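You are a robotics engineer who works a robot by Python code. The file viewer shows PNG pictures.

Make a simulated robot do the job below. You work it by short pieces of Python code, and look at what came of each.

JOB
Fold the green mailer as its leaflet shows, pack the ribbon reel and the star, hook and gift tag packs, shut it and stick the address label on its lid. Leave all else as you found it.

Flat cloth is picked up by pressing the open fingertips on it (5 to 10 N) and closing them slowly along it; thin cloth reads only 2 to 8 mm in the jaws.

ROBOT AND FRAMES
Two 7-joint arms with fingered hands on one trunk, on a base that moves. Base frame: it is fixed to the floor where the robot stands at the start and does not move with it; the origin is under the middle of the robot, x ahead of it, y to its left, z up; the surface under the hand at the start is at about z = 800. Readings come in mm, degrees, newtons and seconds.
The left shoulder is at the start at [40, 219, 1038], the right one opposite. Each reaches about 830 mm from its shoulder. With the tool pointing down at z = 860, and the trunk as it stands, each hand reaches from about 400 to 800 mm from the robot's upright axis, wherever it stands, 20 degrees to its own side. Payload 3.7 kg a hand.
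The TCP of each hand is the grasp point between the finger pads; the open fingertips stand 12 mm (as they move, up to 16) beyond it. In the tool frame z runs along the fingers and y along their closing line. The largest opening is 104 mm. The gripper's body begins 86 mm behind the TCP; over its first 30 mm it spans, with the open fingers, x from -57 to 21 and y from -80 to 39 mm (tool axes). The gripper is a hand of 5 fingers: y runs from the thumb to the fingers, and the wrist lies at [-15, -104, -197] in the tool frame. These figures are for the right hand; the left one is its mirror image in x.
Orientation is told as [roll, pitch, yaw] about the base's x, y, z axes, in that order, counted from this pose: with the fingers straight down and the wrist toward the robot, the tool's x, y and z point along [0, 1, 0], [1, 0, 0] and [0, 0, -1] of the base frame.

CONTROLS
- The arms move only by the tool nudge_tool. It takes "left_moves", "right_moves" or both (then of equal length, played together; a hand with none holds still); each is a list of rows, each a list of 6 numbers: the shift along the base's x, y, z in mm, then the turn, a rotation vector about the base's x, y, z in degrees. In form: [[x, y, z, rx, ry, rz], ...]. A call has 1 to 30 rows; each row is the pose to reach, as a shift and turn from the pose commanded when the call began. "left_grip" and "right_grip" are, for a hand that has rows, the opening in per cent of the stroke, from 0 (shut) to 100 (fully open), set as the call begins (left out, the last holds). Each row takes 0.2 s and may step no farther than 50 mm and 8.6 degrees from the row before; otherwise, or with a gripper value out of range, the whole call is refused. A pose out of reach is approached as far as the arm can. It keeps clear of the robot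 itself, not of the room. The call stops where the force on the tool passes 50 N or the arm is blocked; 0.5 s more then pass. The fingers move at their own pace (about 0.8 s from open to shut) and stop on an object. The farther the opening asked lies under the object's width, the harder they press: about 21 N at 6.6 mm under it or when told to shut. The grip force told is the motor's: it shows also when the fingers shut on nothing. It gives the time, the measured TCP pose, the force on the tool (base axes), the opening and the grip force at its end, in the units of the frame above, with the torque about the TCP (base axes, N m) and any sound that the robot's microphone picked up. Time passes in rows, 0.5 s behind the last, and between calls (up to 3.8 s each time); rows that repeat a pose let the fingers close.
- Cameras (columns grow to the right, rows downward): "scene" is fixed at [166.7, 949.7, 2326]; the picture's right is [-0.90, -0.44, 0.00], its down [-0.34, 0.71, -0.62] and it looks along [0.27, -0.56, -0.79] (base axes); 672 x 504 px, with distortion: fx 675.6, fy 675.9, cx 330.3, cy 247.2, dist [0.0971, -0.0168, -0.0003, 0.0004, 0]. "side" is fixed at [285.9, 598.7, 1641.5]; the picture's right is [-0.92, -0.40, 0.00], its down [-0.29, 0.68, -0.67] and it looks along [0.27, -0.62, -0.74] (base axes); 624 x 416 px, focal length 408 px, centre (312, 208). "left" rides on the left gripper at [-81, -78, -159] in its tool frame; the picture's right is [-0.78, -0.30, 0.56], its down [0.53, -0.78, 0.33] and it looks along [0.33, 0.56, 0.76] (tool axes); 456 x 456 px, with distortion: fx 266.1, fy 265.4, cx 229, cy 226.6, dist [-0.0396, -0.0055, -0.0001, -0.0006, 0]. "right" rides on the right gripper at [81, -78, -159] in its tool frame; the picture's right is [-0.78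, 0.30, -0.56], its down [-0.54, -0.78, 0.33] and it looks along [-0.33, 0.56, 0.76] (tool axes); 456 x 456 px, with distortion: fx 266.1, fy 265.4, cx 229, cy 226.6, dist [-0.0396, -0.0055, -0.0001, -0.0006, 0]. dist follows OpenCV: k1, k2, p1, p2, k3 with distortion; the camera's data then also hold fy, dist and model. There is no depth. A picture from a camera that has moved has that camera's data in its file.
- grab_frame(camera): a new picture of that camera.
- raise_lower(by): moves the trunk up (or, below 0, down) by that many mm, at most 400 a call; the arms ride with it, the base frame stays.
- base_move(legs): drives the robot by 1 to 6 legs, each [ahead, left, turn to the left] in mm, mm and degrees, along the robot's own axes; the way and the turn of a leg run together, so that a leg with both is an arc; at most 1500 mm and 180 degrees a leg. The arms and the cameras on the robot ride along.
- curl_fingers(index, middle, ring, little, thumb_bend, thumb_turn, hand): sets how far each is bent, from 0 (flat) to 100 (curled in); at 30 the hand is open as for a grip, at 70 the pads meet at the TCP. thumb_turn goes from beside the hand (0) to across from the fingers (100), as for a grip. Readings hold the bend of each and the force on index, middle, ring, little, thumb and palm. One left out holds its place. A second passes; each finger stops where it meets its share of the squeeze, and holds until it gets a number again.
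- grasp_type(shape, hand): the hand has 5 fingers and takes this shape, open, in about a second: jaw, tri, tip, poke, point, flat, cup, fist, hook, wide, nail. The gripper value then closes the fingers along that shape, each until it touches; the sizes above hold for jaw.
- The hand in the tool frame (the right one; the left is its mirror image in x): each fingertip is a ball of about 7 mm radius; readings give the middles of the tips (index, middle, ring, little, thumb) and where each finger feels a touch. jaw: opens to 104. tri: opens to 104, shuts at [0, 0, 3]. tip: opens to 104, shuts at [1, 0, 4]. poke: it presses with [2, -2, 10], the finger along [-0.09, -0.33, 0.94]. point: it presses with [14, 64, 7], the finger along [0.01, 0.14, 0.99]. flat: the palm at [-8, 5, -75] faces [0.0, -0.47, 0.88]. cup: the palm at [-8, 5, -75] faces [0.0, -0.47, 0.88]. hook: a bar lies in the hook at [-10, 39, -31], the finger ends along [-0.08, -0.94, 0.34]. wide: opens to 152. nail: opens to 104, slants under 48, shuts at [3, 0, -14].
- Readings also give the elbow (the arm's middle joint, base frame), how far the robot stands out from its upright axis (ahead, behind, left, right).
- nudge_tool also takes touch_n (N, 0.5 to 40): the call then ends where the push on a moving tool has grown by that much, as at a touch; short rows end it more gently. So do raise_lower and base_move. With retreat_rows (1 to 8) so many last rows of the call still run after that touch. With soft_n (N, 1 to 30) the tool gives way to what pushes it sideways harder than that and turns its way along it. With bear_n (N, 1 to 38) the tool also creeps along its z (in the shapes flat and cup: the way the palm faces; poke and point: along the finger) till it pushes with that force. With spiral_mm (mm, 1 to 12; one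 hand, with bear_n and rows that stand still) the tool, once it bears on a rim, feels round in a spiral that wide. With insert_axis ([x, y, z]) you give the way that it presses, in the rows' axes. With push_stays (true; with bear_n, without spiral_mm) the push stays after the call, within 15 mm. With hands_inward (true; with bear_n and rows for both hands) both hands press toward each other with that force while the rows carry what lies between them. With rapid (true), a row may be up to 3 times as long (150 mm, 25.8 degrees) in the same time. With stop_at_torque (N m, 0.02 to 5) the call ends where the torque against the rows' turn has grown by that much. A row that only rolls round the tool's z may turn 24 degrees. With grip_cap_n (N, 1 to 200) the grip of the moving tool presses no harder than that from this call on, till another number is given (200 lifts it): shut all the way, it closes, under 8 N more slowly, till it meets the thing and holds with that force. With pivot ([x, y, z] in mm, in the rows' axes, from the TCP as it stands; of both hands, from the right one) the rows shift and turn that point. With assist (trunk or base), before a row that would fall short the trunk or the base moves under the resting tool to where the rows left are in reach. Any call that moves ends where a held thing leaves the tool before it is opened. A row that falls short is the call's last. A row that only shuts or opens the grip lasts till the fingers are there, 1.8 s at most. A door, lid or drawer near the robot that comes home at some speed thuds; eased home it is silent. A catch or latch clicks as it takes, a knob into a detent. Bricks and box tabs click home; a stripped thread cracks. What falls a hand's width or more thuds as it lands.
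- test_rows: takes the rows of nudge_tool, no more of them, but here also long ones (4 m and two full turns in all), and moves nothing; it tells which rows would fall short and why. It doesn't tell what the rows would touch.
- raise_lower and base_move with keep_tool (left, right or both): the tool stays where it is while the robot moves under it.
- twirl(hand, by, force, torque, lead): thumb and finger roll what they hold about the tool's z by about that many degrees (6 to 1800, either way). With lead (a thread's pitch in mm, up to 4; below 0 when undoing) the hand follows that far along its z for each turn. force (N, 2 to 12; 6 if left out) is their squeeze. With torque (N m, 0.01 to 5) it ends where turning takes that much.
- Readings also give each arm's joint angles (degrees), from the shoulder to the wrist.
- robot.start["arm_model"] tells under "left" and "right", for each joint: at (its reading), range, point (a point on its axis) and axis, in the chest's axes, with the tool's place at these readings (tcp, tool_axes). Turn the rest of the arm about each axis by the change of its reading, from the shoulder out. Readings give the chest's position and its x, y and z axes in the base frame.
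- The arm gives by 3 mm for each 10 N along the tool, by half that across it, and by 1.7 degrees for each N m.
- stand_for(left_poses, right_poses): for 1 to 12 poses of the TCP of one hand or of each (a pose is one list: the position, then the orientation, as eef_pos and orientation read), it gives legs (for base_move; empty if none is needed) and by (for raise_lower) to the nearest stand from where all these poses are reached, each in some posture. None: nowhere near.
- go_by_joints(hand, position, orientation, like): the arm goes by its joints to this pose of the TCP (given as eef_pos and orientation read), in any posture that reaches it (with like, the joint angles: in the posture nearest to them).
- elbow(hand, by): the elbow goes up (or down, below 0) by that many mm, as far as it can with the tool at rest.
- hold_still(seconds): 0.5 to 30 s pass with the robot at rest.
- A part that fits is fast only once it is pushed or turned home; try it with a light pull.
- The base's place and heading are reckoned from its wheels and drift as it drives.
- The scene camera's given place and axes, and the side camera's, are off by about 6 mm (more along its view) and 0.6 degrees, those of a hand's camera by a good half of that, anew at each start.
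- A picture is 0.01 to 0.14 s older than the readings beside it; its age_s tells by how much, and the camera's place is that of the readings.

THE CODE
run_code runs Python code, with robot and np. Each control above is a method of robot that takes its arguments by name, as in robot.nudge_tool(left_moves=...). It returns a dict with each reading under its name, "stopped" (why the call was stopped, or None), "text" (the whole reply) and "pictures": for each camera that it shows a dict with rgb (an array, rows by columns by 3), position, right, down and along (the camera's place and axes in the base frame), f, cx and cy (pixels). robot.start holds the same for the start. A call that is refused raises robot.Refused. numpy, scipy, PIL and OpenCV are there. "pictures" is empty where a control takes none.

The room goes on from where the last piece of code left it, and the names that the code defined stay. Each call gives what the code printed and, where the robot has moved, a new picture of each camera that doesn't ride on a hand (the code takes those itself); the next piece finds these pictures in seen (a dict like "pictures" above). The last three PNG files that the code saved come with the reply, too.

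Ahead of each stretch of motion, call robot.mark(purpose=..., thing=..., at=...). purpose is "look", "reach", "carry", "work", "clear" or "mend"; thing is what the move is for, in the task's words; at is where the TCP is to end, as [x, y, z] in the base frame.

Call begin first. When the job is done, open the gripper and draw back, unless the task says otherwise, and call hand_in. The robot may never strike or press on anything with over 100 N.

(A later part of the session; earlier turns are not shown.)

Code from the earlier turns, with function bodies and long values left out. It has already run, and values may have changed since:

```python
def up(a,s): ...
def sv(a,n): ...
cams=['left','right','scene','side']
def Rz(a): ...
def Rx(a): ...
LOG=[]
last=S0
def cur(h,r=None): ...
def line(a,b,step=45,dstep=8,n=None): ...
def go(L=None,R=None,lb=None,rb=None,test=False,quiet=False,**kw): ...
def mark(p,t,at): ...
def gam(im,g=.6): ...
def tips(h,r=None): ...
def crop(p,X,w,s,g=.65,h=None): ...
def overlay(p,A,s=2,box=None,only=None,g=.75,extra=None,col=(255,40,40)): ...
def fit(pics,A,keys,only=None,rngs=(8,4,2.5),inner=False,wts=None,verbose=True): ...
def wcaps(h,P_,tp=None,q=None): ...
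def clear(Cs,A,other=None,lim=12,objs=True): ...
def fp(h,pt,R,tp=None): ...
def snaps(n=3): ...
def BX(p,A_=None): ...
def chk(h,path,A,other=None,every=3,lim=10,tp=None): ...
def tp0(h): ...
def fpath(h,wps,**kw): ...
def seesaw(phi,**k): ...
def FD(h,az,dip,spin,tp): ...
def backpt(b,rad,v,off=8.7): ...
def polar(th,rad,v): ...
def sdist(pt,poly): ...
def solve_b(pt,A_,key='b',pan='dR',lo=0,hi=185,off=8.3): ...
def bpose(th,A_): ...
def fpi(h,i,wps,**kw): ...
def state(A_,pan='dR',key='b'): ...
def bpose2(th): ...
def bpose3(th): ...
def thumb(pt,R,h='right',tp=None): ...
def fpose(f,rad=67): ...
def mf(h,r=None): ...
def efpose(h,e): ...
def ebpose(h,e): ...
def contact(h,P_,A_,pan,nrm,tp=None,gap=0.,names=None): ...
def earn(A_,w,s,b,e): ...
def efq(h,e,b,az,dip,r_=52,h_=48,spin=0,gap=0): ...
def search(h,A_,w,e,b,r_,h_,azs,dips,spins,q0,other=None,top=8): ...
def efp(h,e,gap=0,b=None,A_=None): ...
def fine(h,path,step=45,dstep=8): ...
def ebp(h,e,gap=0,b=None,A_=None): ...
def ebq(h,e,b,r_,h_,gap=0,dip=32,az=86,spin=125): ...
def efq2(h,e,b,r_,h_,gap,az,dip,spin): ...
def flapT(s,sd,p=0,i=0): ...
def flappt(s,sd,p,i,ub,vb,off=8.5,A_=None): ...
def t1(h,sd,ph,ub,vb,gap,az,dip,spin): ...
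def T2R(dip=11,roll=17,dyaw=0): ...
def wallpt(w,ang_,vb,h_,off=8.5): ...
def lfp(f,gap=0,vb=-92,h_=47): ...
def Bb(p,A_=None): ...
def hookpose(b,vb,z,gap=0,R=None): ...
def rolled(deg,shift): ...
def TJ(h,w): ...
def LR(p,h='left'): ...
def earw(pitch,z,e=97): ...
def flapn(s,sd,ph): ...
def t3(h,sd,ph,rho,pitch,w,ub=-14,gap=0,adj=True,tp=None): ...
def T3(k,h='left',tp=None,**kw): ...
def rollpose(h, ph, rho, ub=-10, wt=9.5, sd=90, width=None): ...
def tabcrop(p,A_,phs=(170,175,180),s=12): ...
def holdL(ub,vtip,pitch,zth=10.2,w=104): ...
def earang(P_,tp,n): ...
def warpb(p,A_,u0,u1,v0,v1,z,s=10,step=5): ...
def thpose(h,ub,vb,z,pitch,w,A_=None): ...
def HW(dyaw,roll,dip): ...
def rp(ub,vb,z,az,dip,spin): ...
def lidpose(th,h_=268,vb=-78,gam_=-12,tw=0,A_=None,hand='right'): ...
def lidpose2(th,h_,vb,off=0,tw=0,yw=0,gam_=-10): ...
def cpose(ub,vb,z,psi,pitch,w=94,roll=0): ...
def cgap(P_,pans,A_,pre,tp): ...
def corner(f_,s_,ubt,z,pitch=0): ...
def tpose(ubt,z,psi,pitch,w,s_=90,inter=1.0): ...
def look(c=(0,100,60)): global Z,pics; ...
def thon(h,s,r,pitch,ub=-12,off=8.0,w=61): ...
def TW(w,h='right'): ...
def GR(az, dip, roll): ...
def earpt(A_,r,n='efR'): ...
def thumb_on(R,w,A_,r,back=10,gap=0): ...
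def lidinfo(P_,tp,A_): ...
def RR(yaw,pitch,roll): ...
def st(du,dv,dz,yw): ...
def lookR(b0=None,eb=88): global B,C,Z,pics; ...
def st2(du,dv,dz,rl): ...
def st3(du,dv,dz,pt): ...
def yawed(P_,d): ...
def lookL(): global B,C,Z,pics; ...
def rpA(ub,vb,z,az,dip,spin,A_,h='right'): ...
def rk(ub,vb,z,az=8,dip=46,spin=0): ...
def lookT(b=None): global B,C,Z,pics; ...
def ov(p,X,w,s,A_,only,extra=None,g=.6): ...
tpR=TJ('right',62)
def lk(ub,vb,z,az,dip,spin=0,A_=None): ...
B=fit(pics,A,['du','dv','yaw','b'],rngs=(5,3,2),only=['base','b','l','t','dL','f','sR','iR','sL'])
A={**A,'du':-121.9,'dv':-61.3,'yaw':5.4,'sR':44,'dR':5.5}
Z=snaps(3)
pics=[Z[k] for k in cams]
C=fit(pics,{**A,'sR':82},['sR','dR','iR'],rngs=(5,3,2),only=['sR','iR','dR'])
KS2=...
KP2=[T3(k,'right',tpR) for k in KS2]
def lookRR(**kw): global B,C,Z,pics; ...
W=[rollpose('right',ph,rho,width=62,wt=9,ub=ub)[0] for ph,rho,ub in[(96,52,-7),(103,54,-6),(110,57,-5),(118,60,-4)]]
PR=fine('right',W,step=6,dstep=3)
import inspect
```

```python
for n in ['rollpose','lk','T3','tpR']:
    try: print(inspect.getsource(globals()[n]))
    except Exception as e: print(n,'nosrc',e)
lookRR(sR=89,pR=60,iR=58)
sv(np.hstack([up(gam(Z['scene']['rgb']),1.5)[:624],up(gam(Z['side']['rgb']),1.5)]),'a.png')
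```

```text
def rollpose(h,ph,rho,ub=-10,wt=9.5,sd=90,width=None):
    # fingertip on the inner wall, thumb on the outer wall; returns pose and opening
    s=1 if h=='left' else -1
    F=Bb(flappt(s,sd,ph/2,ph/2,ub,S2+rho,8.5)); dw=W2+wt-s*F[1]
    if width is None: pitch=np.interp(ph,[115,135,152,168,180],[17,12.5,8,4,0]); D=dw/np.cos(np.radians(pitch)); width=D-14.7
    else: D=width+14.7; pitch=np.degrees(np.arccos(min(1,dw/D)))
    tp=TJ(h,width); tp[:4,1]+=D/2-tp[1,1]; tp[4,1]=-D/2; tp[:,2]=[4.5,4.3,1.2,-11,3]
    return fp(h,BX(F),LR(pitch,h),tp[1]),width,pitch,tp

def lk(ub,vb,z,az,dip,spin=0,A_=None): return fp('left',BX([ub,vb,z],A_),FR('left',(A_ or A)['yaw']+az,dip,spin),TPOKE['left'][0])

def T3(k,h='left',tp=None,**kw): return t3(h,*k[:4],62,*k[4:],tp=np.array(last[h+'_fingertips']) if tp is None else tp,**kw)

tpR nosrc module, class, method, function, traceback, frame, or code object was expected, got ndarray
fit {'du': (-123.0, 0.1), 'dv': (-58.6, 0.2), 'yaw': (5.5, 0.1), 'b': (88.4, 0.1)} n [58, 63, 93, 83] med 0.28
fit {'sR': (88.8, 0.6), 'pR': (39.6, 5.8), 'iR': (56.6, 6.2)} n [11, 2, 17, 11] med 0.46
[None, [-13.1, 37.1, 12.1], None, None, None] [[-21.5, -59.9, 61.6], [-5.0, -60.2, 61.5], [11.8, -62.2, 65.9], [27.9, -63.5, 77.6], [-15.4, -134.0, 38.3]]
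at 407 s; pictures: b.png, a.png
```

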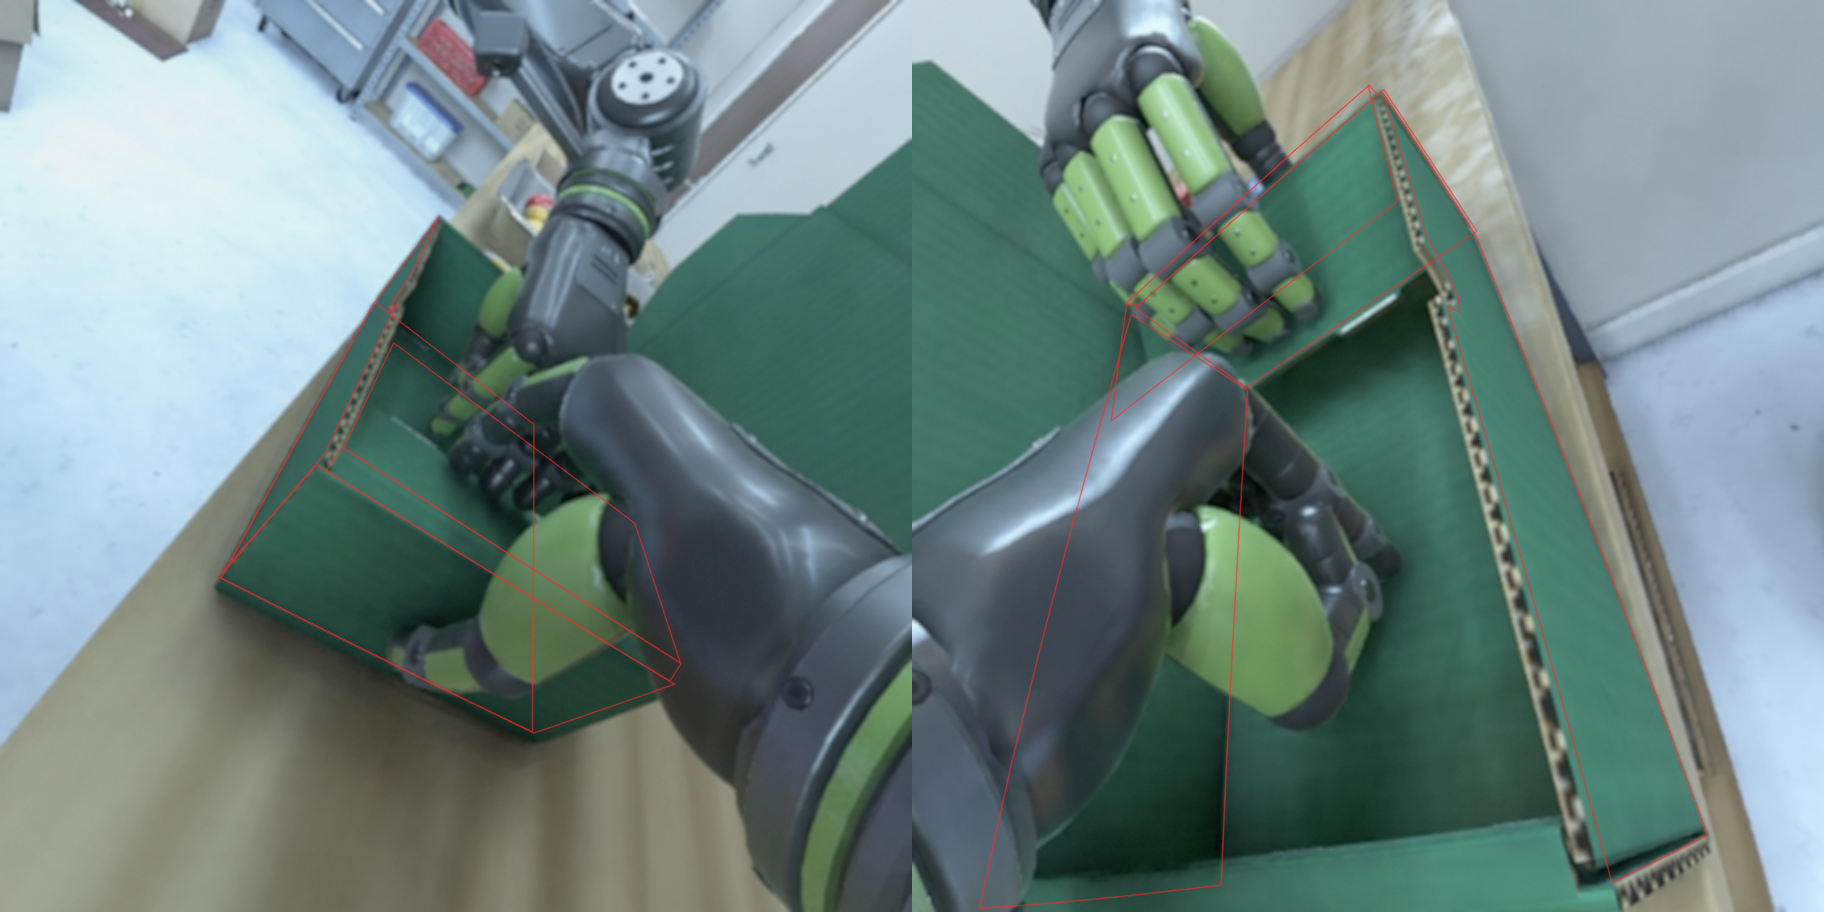

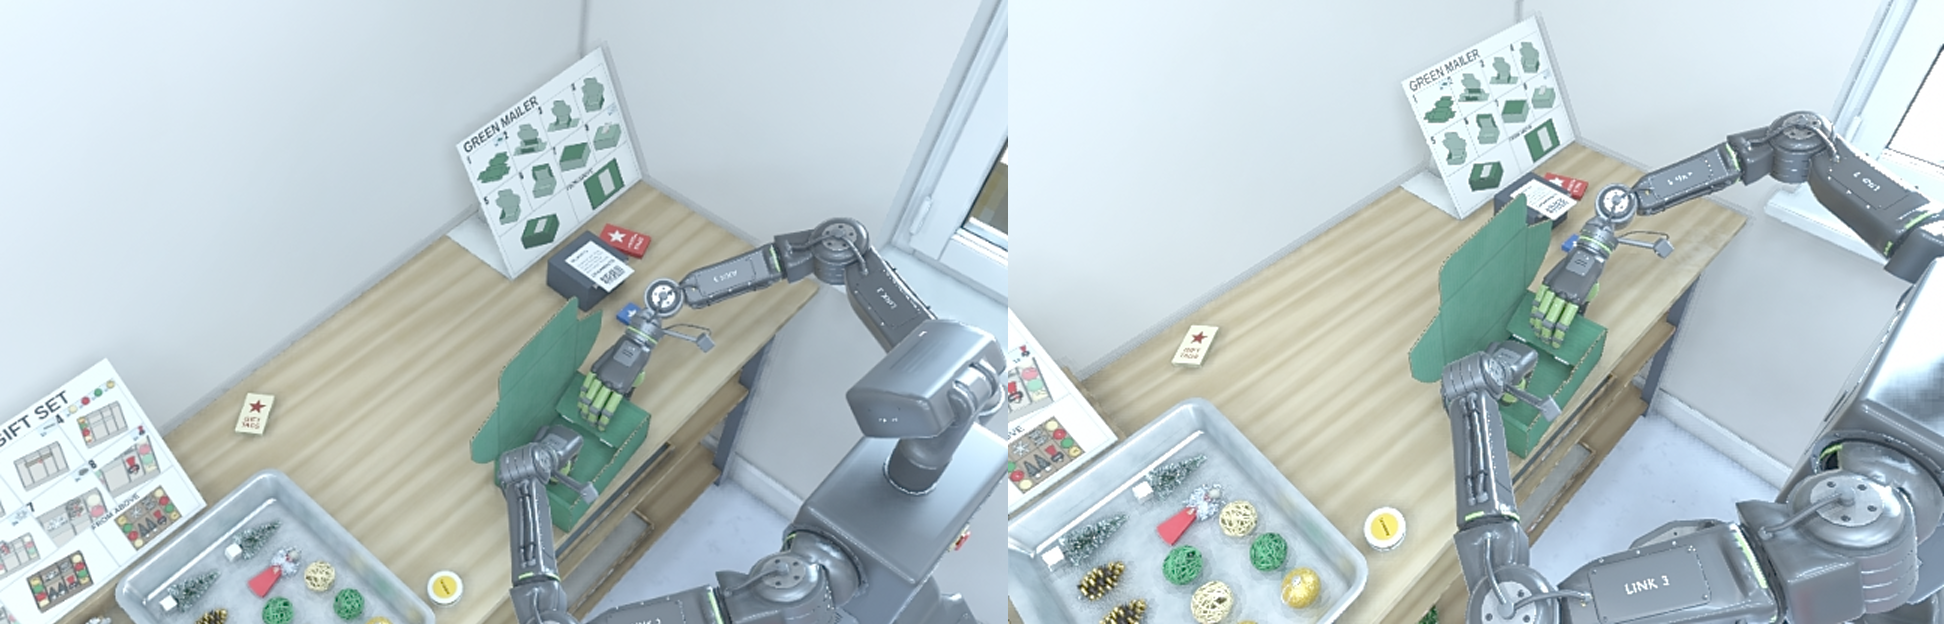

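```python
for r in LOG[-4:]:
    print(r['t'],cur('right',r)[0].round(1),r.get('right_opening'),r.get('right_finger forces'),r.get('stopped'))
print([k for k in last.keys()])
print(last['text'])
for ph,rho in[(115,60),(135,58),(152,56),(166,54)]:
    P_,w,pi,tp=rollpose('right',ph,rho,ub=-5,wt=10.5)
    print(ph,P_[0].round(1),Bb(P_[0]).round(1),round(w,1),round(pi,1))
print(Bb(cur('right')[0]),Bb(cur('right')[0],B))
```

```text
399.6 [-121.8 -292.   102.5] None [0.0, 0.1, 0.0, 0.1, 0.0, 0.0] None
401.7 [-128.8 -244.3  120.9] None [0.0, 0.3, 0.0, 0.0, 0.0, 0.1] None
405.2 [-130.9 -162.3   78.4] None [0.1, 1.9, 0.0, 0.0, 0.0, 0.0] None
407.4 [-128.9 -157.9   53.3] None [0.0, 1.9, 0.1, 0.0, 0.2, 0.0] None
['stopped', 'text', 't', 'left_eef_pos', 'left_orientation', 'left_ft_force', 'left_still pressing with', 'left_ft_torque', 'left_gripper_width', 'left_gripper_force', 'left_shape', 'left_bend', 'left_finger forces', 'left_fingertips', 'left_touch', 'left_joint angles', 'left_elbow', 'right_eef_pos', 'right_orientation', 'right_ft_force', 'right_ft_torque', 'right_gripper_width', 'right_gripper_force', 'right_shape', 'right_bend', 'right_finger forces', 'right_fingertips', 'right_touch', 'right_joint angles', 'right_elbow', "right joints allow a turn about the tool's z of", 'trunk travel left (down, up)', 'robot x, y, heading', 'stands out', 'chest position', 'chest axes', 'pictures']
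t: 407.4
left_eef_pos: [459.6, 36.0, 812.1]
left_orientation: [0.2, -8.4, -94.3]
left_ft_force: [-1.2, -0.2, 12.0]
left_still pressing with: 12
left_ft_torque: [-0.03, 0.05, 0.01]
left_gripper_width: 0.0
left_gripper_force: 0.0
left_shape: poke
left_bend: [72.0, 93.0, 95.0, 96.0, 100.0, 100.0]
left_finger forces: [11.4, 0.0, 0.0, 0.0, 0.0, 0.0]
left_fingertips: [[-3.4, -4.0, 0.9], [8.4, -3.9, -46.5], [24.8, -7.0, -56.0], [37.8, -8.6, -60.8], [-5.6, -3.5, -41.1]]
left_touch: [[-5.7, 0.0, 9.8], -, -, -, -]
left_joint angles: [62.6, 50.4, -68.7, 96.7, 101.4, -54.7, -42.2]
left_elbow: [326.3, 414.1, 990.5]
right_eef_pos: [422.7, -79.4, 853.3]
right_orientation: [-0.1, -18.4, 77.5]
right_ft_force: [-1.2, 0.0, 2.8]
right_ft_torque: [0.07, -0.02, -0.05]
right_gripper_width: 62.2
right_gripper_force: 0.0
right_shape: jaw
right_bend: [46.0, 46.0, 46.0, 46.0, 46.0, 99.0]
right_finger forces: [0.0, 1.9, 0.1, 0.0, 0.2, 0.0]
right_fingertips: [[6.1, 39.1, 4.2], [-10.4, 38.8, 4.3], [-27.2, 38.2, -0.5], [-43.3, 40.7, -12.0], [0.1, -38.6, 3.0]]
right_touch: [-, [-13.1, 37.1, 12.1], -, -, -]
right_joint angles: [95.0, 28.1, -112.2, 82.2, -23.7, 41.7, 100.3]
right_elbow: [159.1, -378.4, 1100.3]
right joints allow a turn about the tool's z of: [240.0, -360.0]
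trunk travel left (down, up): [-327.0, 144.0]
robot x, y, heading: [-32.7, 57.7, -18.0]
stands out: [566.0, 389.0, 527.0, 429.0]
chest position: [-40.3, 59.6, 1084.0]
chest axes: [[0.9492, -0.3147, -0.0009], [0.3147, 0.9492, -0.0001], [0.0009, -0.0002, 1.0]]
115 [-128.9 -157.3   57.3] [-16.  -94.9  57.3] 64.0 17.0
135 [-128.4 -162.1   43.1] [-16.  -99.8  43.1] 51.8 12.5
152 [-127.9 -168.2   35.1] [ -16.  -105.9   35.1] 37.9 8.0
166 [-127.3 -174.1   31.4] [ -16.  -111.8   31.4] 25.2 4.5
[-16.08192657 -95.55797578  53.3       ] [-15.34131561 -98.34475102  53.3       ]
at 407 s; pictures: none, as the robot has not moved
```

```python
mark('work','roll the right inner wall of the mailer in',BX([-5,-117.8,34]))
for ph,rho,n in[(135,58,4),(152,56,4),(166,54,4)]:
    P_,w,pi,tp=rollpose('right',ph,rho,ub=-3,wt=10.5)
    r=go(R=line(cur('right'),P_,n=n),right_grip=(w+2)/1.04,quiet=True)
    print(ph,r['t'],r['stopped'],Bb(cur('right')[0]).round(1),r['right_gripper_width'],r['right_finger forces'],r['right_ft_force'],r['left_ft_force'],cur('left')[0].round(1))
    print(np.array([Bb(t) for t in tips('right')]).round(1).tolist())
    if r['stopped'] or np.linalg.norm(r['right_ft_force'])>9 or max(r['right_finger forces'])>7: break
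lookRR(sR=89,pR=85,iR=82)
```

```text
135 408.7 None [ -13.9 -101.3   43.2] 49.6 [1.5, 1.0, 0.2, 0.0, 3.6, 0.0] [-0.7, -0.3, 1.9] [-0.6, 1.3, 14.0] [-130.8  -33.4   13.2]
[[-20.0, -69.2, 45.6], [-2.8, -68.3, 46.1], [13.9, -70.4, 48.5], [29.2, -74.3, 61.8], [-14.8, -131.8, 33.4]]
152 410.1 None [ -13.6 -104.9   35.7] 37.1 [2.1, 0.5, 0.1, 0.0, 8.5, 0.0] [-2.1, -5.2, 4.4] [-1.0, 4.9, 11.2] [-131.1  -34.3   12.2]
[[-19.5, -82.1, 35.5], [-2.5, -81.1, 36.5], [14.0, -77.9, 39.7], [28.9, -81.0, 51.1], [-13.3, -128.0, 29.8]]
fit {'du': (-122.4, 0.1), 'dv': (-59.7, 0.2), 'yaw': (5.6, 0.1), 'b': (88.3, 0.1)} n [59, 35, 91, 81] med 0.25
fit {'sR': (90.3, 1.1), 'pR': (35.6, 8.5), 'iR': (81.4, 8.1)} n [10, 0, 11, 11] med 0.35
[[5.6, 17.7, 5.8], [-11.3, 17.8, 5.7], None, None, [0.6, -19.0, 2.7]] [[-19.4, -83.7, 35.5], [-2.4, -82.7, 36.5], [14.1, -79.6, 39.7], [29.0, -82.7, 51.1], [-13.3, -129.6, 29.8]]
at 410 s; pictures: scene, side, b.png
```

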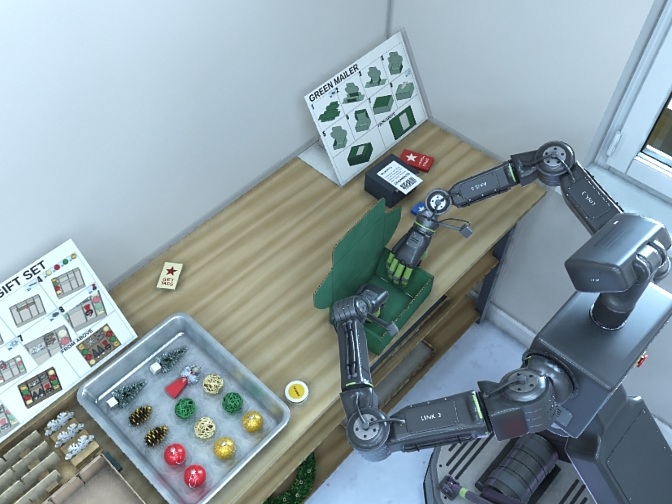

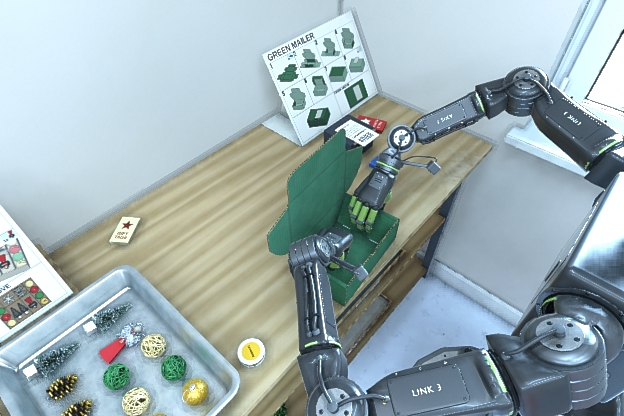

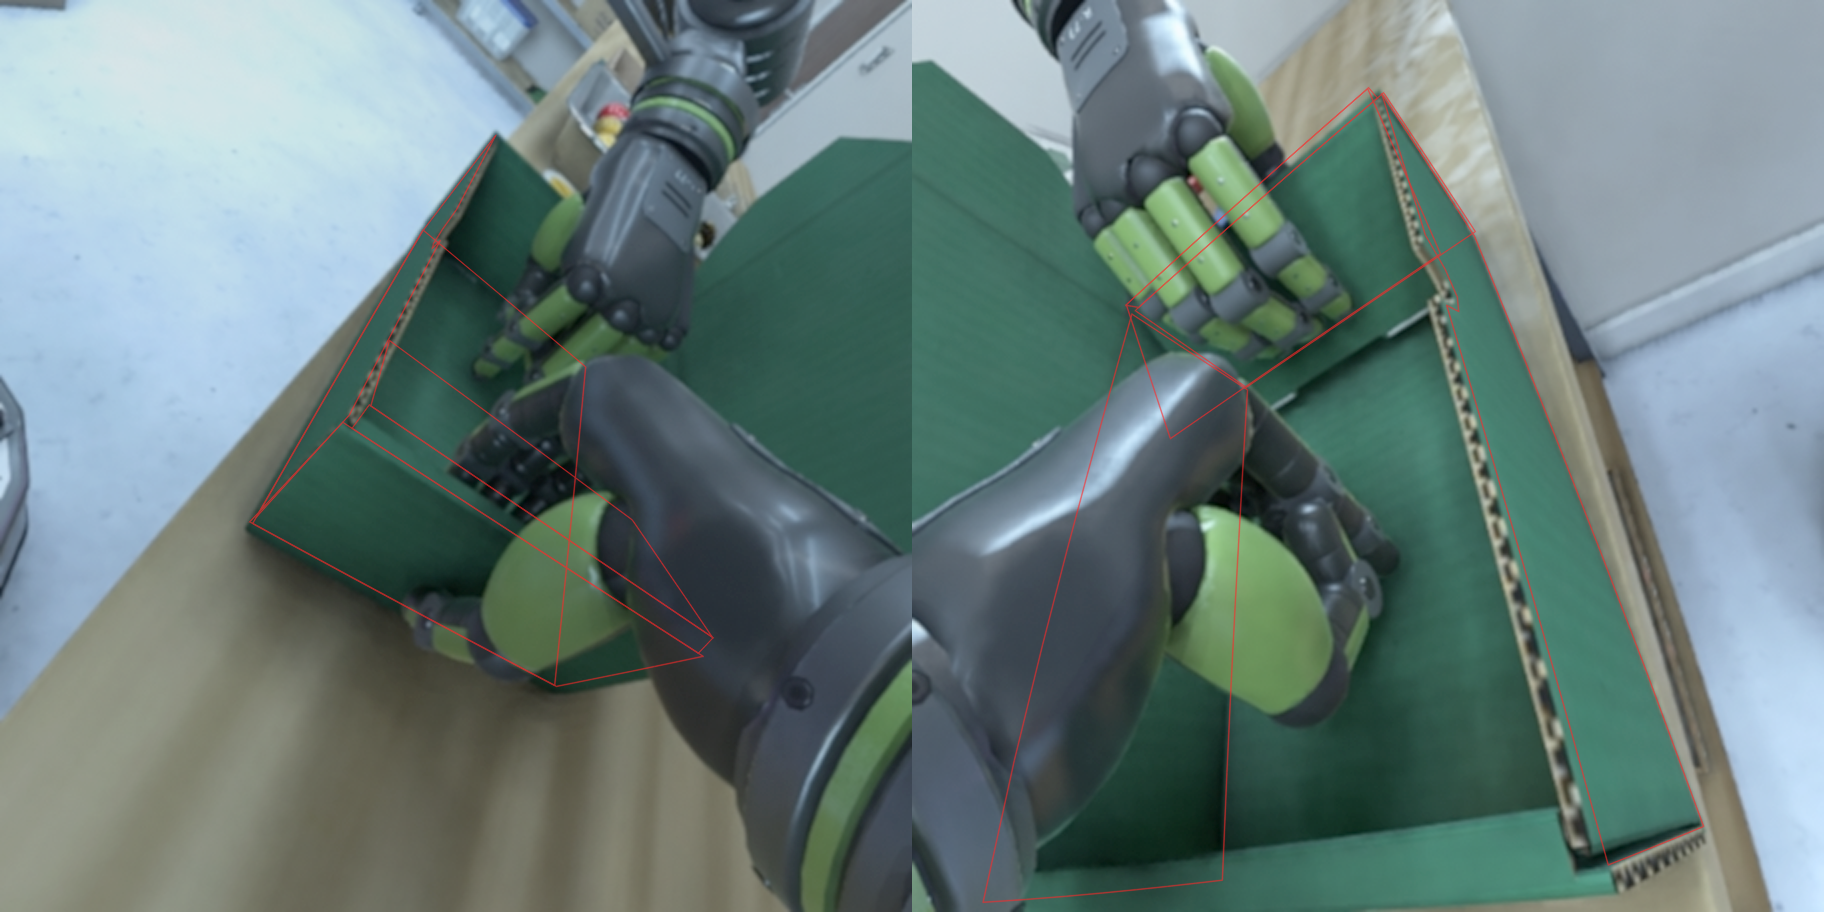

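```python
A.update(du=-122.4,dv=-59.9,yaw=5.6)
P_,w,pi,tp=rollpose('right',166,54,ub=-3,wt=12.5)
print(Bb(cur('right')[0]).round(1),Bb(P_[0]).round(1),w)
r=go(R=line(cur('right'),P_,n=3),right_grip=(w+1)/1.04,quiet=True)
def st(r,h='right'):
    print(r['t'],r['stopped'],Bb(cur(h)[0]).round(1),r[h+'_gripper_width'],r[h+'_finger forces'],'R',r['right_ft_force'],'L',r['left_ft_force'],cur('left')[0].round(1))
    print(np.array([Bb(t) for t in tips(h)]).round(1).tolist())
st(r)
if not r['stopped'] and max(r['right_finger forces'])<10:
    P2=(BX([-6,-118.3,33]),LR(0,'right'))
    r=go(R=line(cur('right'),P2,n=3)+[P2]*4,right_grip=0,quiet=True); st(r)
lookRR(sR=89,pR=88,iR=90)
```

```text
[ -13.6 -106.3   35.7] [ -14.  -112.8   31.3] 27.180769684796562
411.2 None [ -13.4 -113.    31.8] 27.2 [3.9, 1.5, 0.1, 0.0, 9.1, 0.0] R [-1.6, -5.2, 7.5] L [-1.3, 5.4, 12.0] [-131.   -34.1   12.4]
[[-18.6, -93.5, 30.6], [-3.7, -93.7, 29.6], [14.1, -90.2, 33.4], [29.1, -95.8, 45.0], [-13.6, -130.6, 28.6]]
413.1 None [  -6.2 -116.2   31.9] 21.5 [10.4, 5.0, 1.2, 0.1, 16.6, 0.0] R [-2.2, 0.7, 1.9] L [0.8, 5.1, 14.9] [-128.7  -32.6   12.8]
[[-11.8, -99.2, 28.5], [5.1, -97.6, 28.6], [21.3, -97.8, 32.9], [37.0, -99.2, 43.4], [-5.9, -134.0, 29.6]]
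fit {'du': (-119.7, 0.1), 'dv': (-60.9, 0.1), 'yaw': (6.8, 0.1), 'b': (88.2, 0.1)} n [69, 49, 92, 81] med 0.46
fit {'sR': (92.7, 1.9), 'pR': (-4.1, 21.6), 'iR': (133.2, 19.5)} n [6, 3, 11, 12] med 0.28
[[6.2, 12.7, 3.6], [-11.2, 13.5, 5.6], [-27.8, 12.0, 1.4], None, [0.4, -12.0, 2.0]] [[-16.5, -97.6, 28.5], [0.4, -96.4, 28.6], [16.6, -97.0, 32.9], [32.3, -98.6, 43.4], [-11.3, -132.5, 29.6]]
at 413 s; pictures: scene, side, b.png
```

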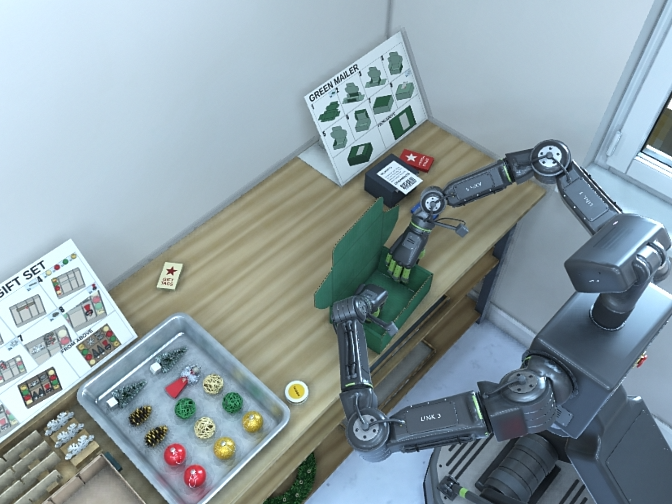

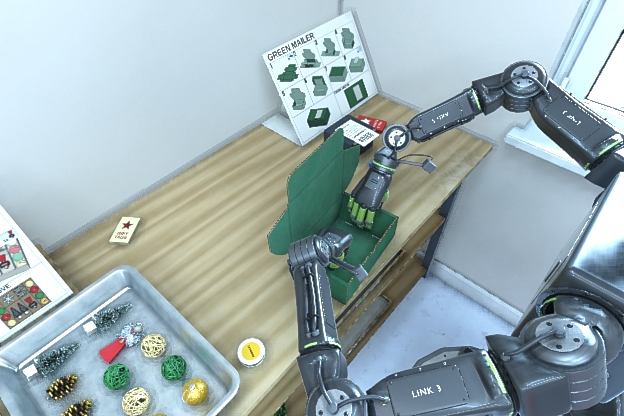

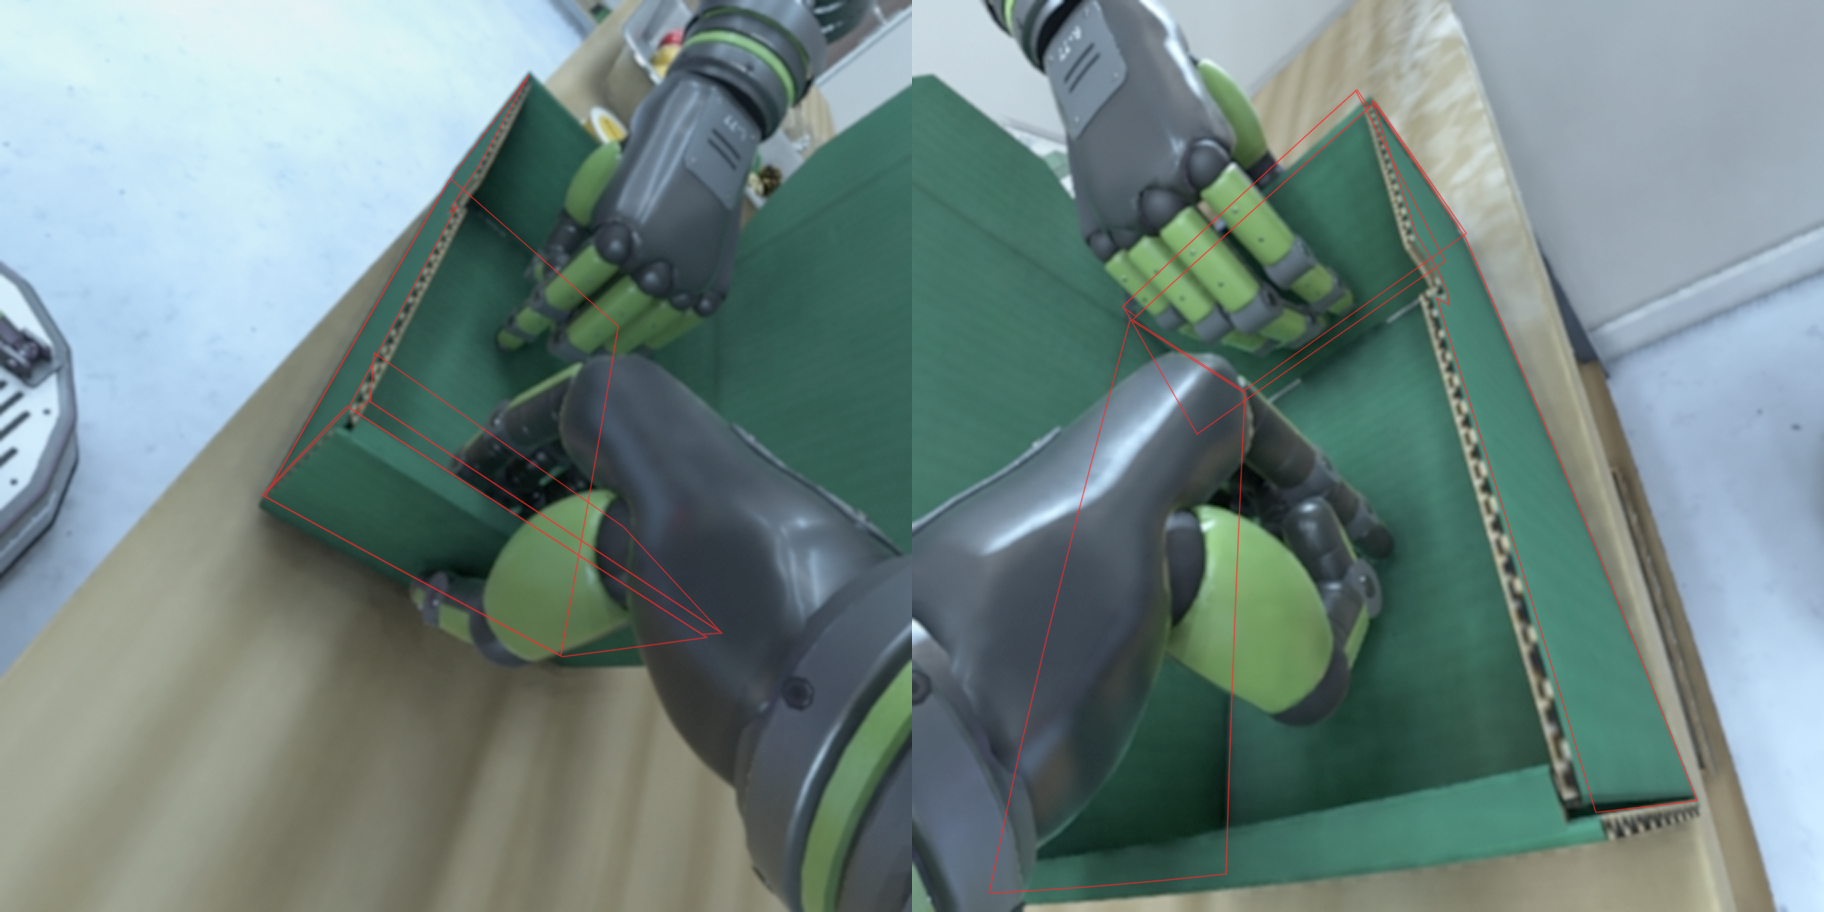

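```python
Z=snaps(6)
sv(np.hstack([crop(Z['right'],BX([-60,-118,55],B),150,6,g=.55),crop(Z['left'],BX([-40,-105,25],B),150,6,g=.55)]),'a.png')
sv(np.hstack([crop(Z['scene'],BX([0,-100,40],B),100,9,g=.6),crop(Z['side'],BX([0,-100,40],B),100,9,g=.6)]),'b.png')
print(last['text'])
```

```text
t: 413.1
left_eef_pos: [461.7, 39.7, 812.8]
left_orientation: [0.4, -8.6, -94.2]
left_ft_force: [0.8, 5.1, 14.9]
left_mean force: [0.02, 4.45, 14.09]
left_still pressing with: 12
left_ft_torque: [-0.08, 0.05, -0.02]
left_gripper_width: 0.0
left_gripper_force: 0.0
left_shape: poke
left_bend: [68.0, 93.0, 95.0, 96.0, 100.0, 100.0]
left_finger forces: [14.3, 0.1, 0.0, 0.0, 0.1, 0.0]
left_fingertips: [[-1.3, 5.0, 3.4], [8.4, -3.9, -46.5], [24.8, -7.0, -56.0], [37.8, -8.6, -60.8], [-6.1, -3.5, -40.2]]
left_touch: [[-3.9, 9.0, 11.7], -, -, -, -]
left_joint angles: [62.7, 50.5, -68.5, 96.5, 101.7, -54.8, -42.4]
left_elbow: [325.6, 416.3, 989.3]
right_eef_pos: [428.2, -100.3, 831.9]
right_orientation: [0.2, -0.4, 77.7]
right_ft_force: [-2.2, 0.7, 1.9]
right_mean force: [-2.41, -0.15, 2.49]
right_ft_torque: [0.14, 0.01, 0.06]
right_gripper_width: 21.5
right_gripper_force: 21.2
right_shape: jaw
right_bend: [63.0, 62.0, 63.0, 65.0, 62.0, 100.0]
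right_finger forces: [10.4, 5.0, 1.2, 0.1, 16.6, 0.0]
right_fingertips: [[5.6, 17.0, 3.5], [-11.3, 18.5, 3.4], [-27.5, 18.3, -1.0], [-43.2, 17.0, -11.5], [-0.3, -17.8, 2.2]]
right_touch: [[6.2, 12.7, 3.6], [-11.2, 13.5, 5.6], [-27.8, 12.0, 1.4], -, [0.4, -12.0, 2.0]]
right_joint angles: [104.2, 19.0, -124.1, 79.0, -30.9, 43.3, 111.8]
right_elbow: [180.4, -336.3, 1147.4]
right joints allow a turn about the tool's z of: [30.0, -300.0]
trunk travel left (down, up): [-321.0, 150.0]
robot x, y, heading: [-32.7, 57.6, -18.0]
stands out: [576.0, 389.0, 528.0, 384.0]
chest position: [-40.2, 61.4, 1083.8]
chest axes: [[0.9492, -0.3148, -0.0001], [0.3148, 0.9492, -0.001], [0.0004, 0.001, 1.0]]
at 413 s; pictures: a.png, b.png
```

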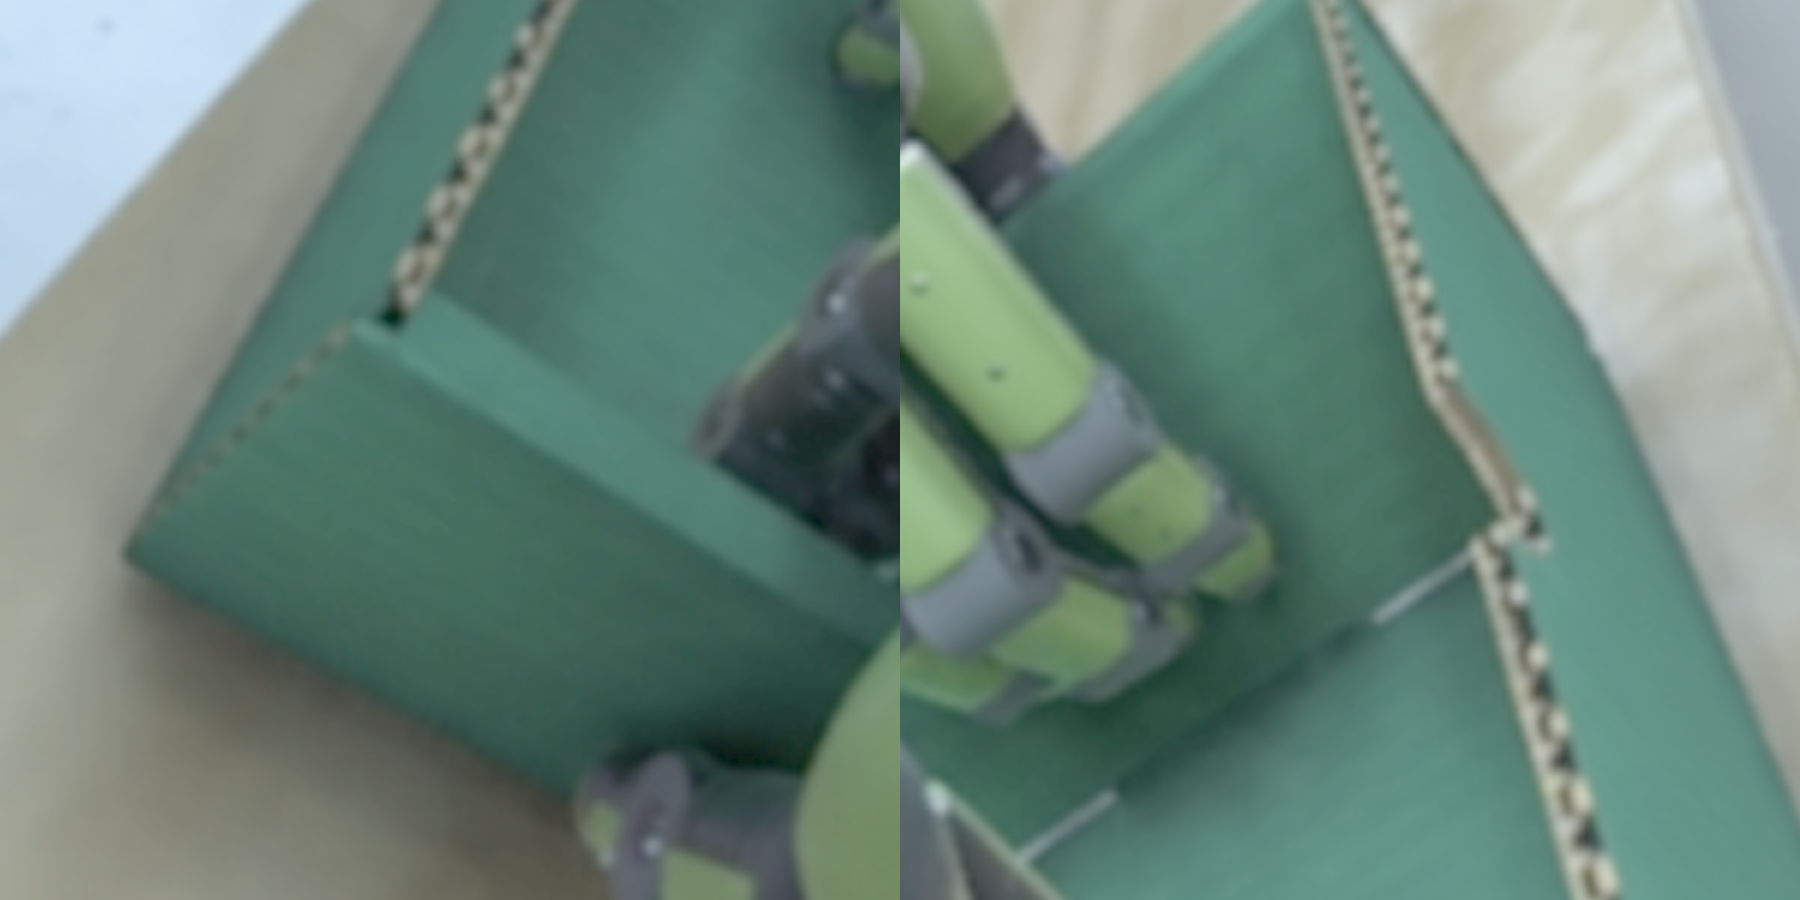

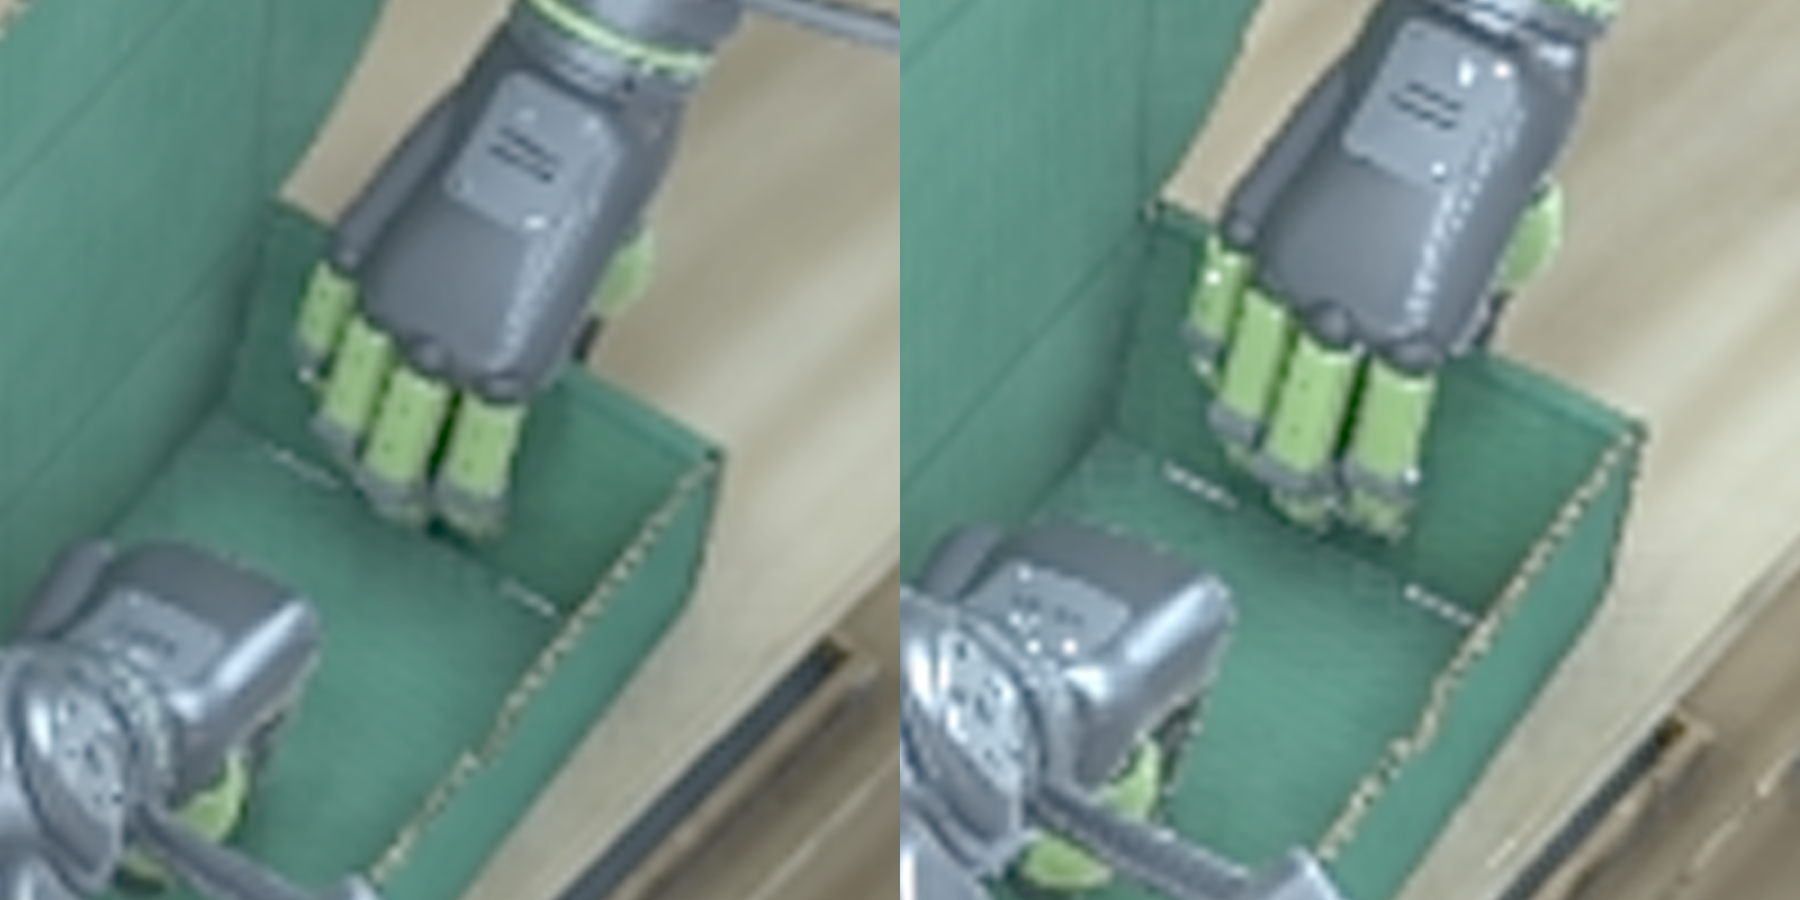

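```python
p,R=cur('right'); th=np.array(last['right_fingertips'][4]); T=p+R@th
R1=Rz(A['yaw'])@Rx(10)@Rz(-A['yaw'])@R
P1=(T+Rz(A['yaw'])@np.array([-1.5,-1.5,0])-R1@th,R1)
print(Bb(P1[0]).round(1),[Bb(P1[0]+R1@np.array(t)).round(1) for t in last['right_fingertips']])
r=go(R=line((p,R),P1,n=4)+[P1]*3,quiet=True); st(r); print(r['right_orientation'])
lookRR(sR=88,pR=90,iR=85)
```

```text
[  -7.7 -118.3   35. ] [array([ -13.3, -101. ,   34.6]), array([  3.6, -99.5,  34.9]), array([  19.8, -100.5,   39.2]), array([  35.5, -103.6,   49.2]), array([  -7.4, -135.5,   29.6])]
415.0 None [  -7.8 -120.9   32.6] 15.1 [6.2, 3.3, 0.0, 1.3, 14.2, 0.1] R [-1.7, -2.3, -0.4] L [1.5, 0.4, 10.1] [-128.2  -35.9   14.1]
[[-14.5, -108.1, 32.2], [2.7, -107.8, 31.7], [18.5, -105.9, 36.2], [34.1, -109.6, 46.4], [-8.2, -131.1, 29.2]]
[0.3, -9.7, 77.4]
fit {'du': (-120.9, 0.1), 'dv': (-57.7, 0.2), 'yaw': (6.9, 0.1), 'b': (88.1, 0.1)} n [54, 45, 94, 80] med 0.26
fit {'sR': (88.3, 1.2), 'pR': (43.7, 8.9), 'iR': (86.2, 9.0)} n [9, 0, 12, 10] med 0.5
[[6.2, 6.8, 2.1], [-10.0, 8.8, 1.7], None, [-42.2, 8.9, -13.4], [1.6, -5.1, 2.2]] [[-18.5, -109.7, 32.2], [-1.3, -109.8, 31.7], [14.4, -108.2, 36.2], [30.0, -112.3, 46.4], [-12.8, -132.9, 29.2]]
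at 415 s; pictures: scene, side, b.png
```

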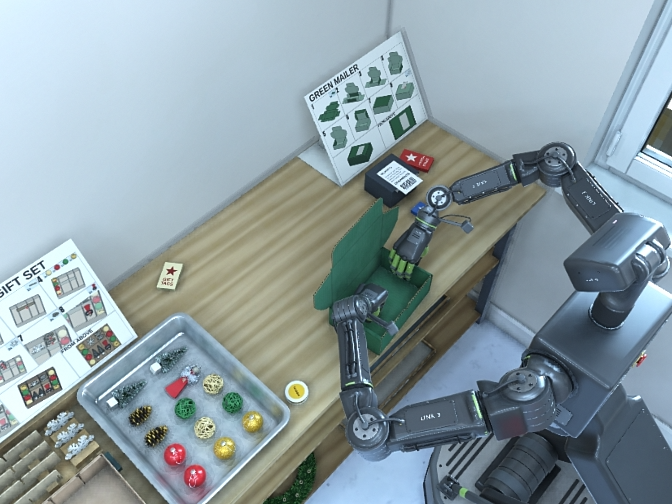

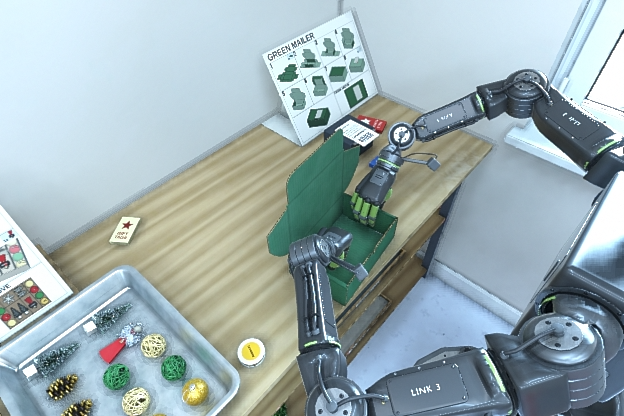

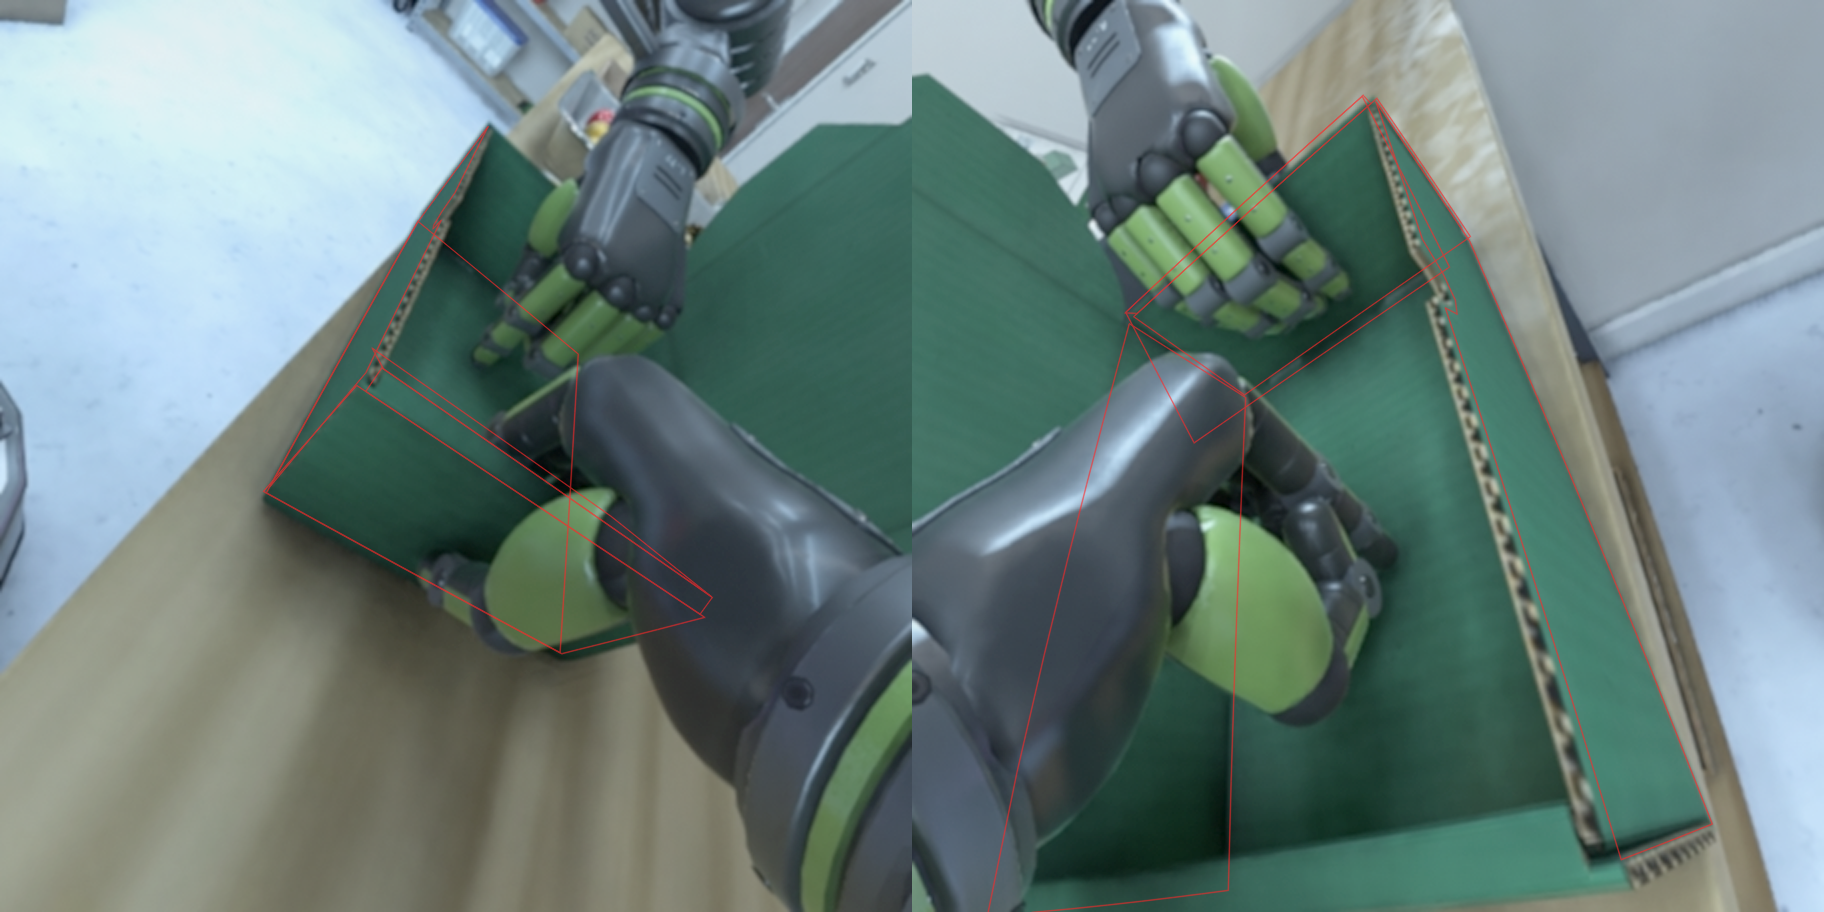

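```python
print([l for l in last['text'].split('\n') if 'heard' in l or 'sound' in l])
Z=snaps(6)
sv(np.hstack([crop(Z['right'],BX([-60,-118,55],B),150,6,g=.55),crop(Z['left'],BX([-40,-105,25],B),150,6,g=.55)]),'a.png')
# where the left click happened
for r in LOG:
    if 'heard' in r['text']: print(r['t'],[l for l in r['text'].split('\n') if 'heard' in l],cur('right',r)[0].round(1),r['right_ft_force'],np.round(tips('right',r)[0],1), np.round(tips('left',r),1).tolist(), r['left_orientation'])
```

```text
[]
384.8 ['heard: click, click'] [-186.2   47.9   82.5] [-1.8, 1.2, 16.2] [-181.4   49.9   85.2] [[-147.8, 46.3, 26.2], [-130.9, 46.5, 27.8], [-113.4, 48.1, 30.3], [-98.7, 47.0, 42.4], [-139.9, 65.8, 29.3]] [0.8, -0.8, -107.8]
at 415 s; pictures: a.png
```

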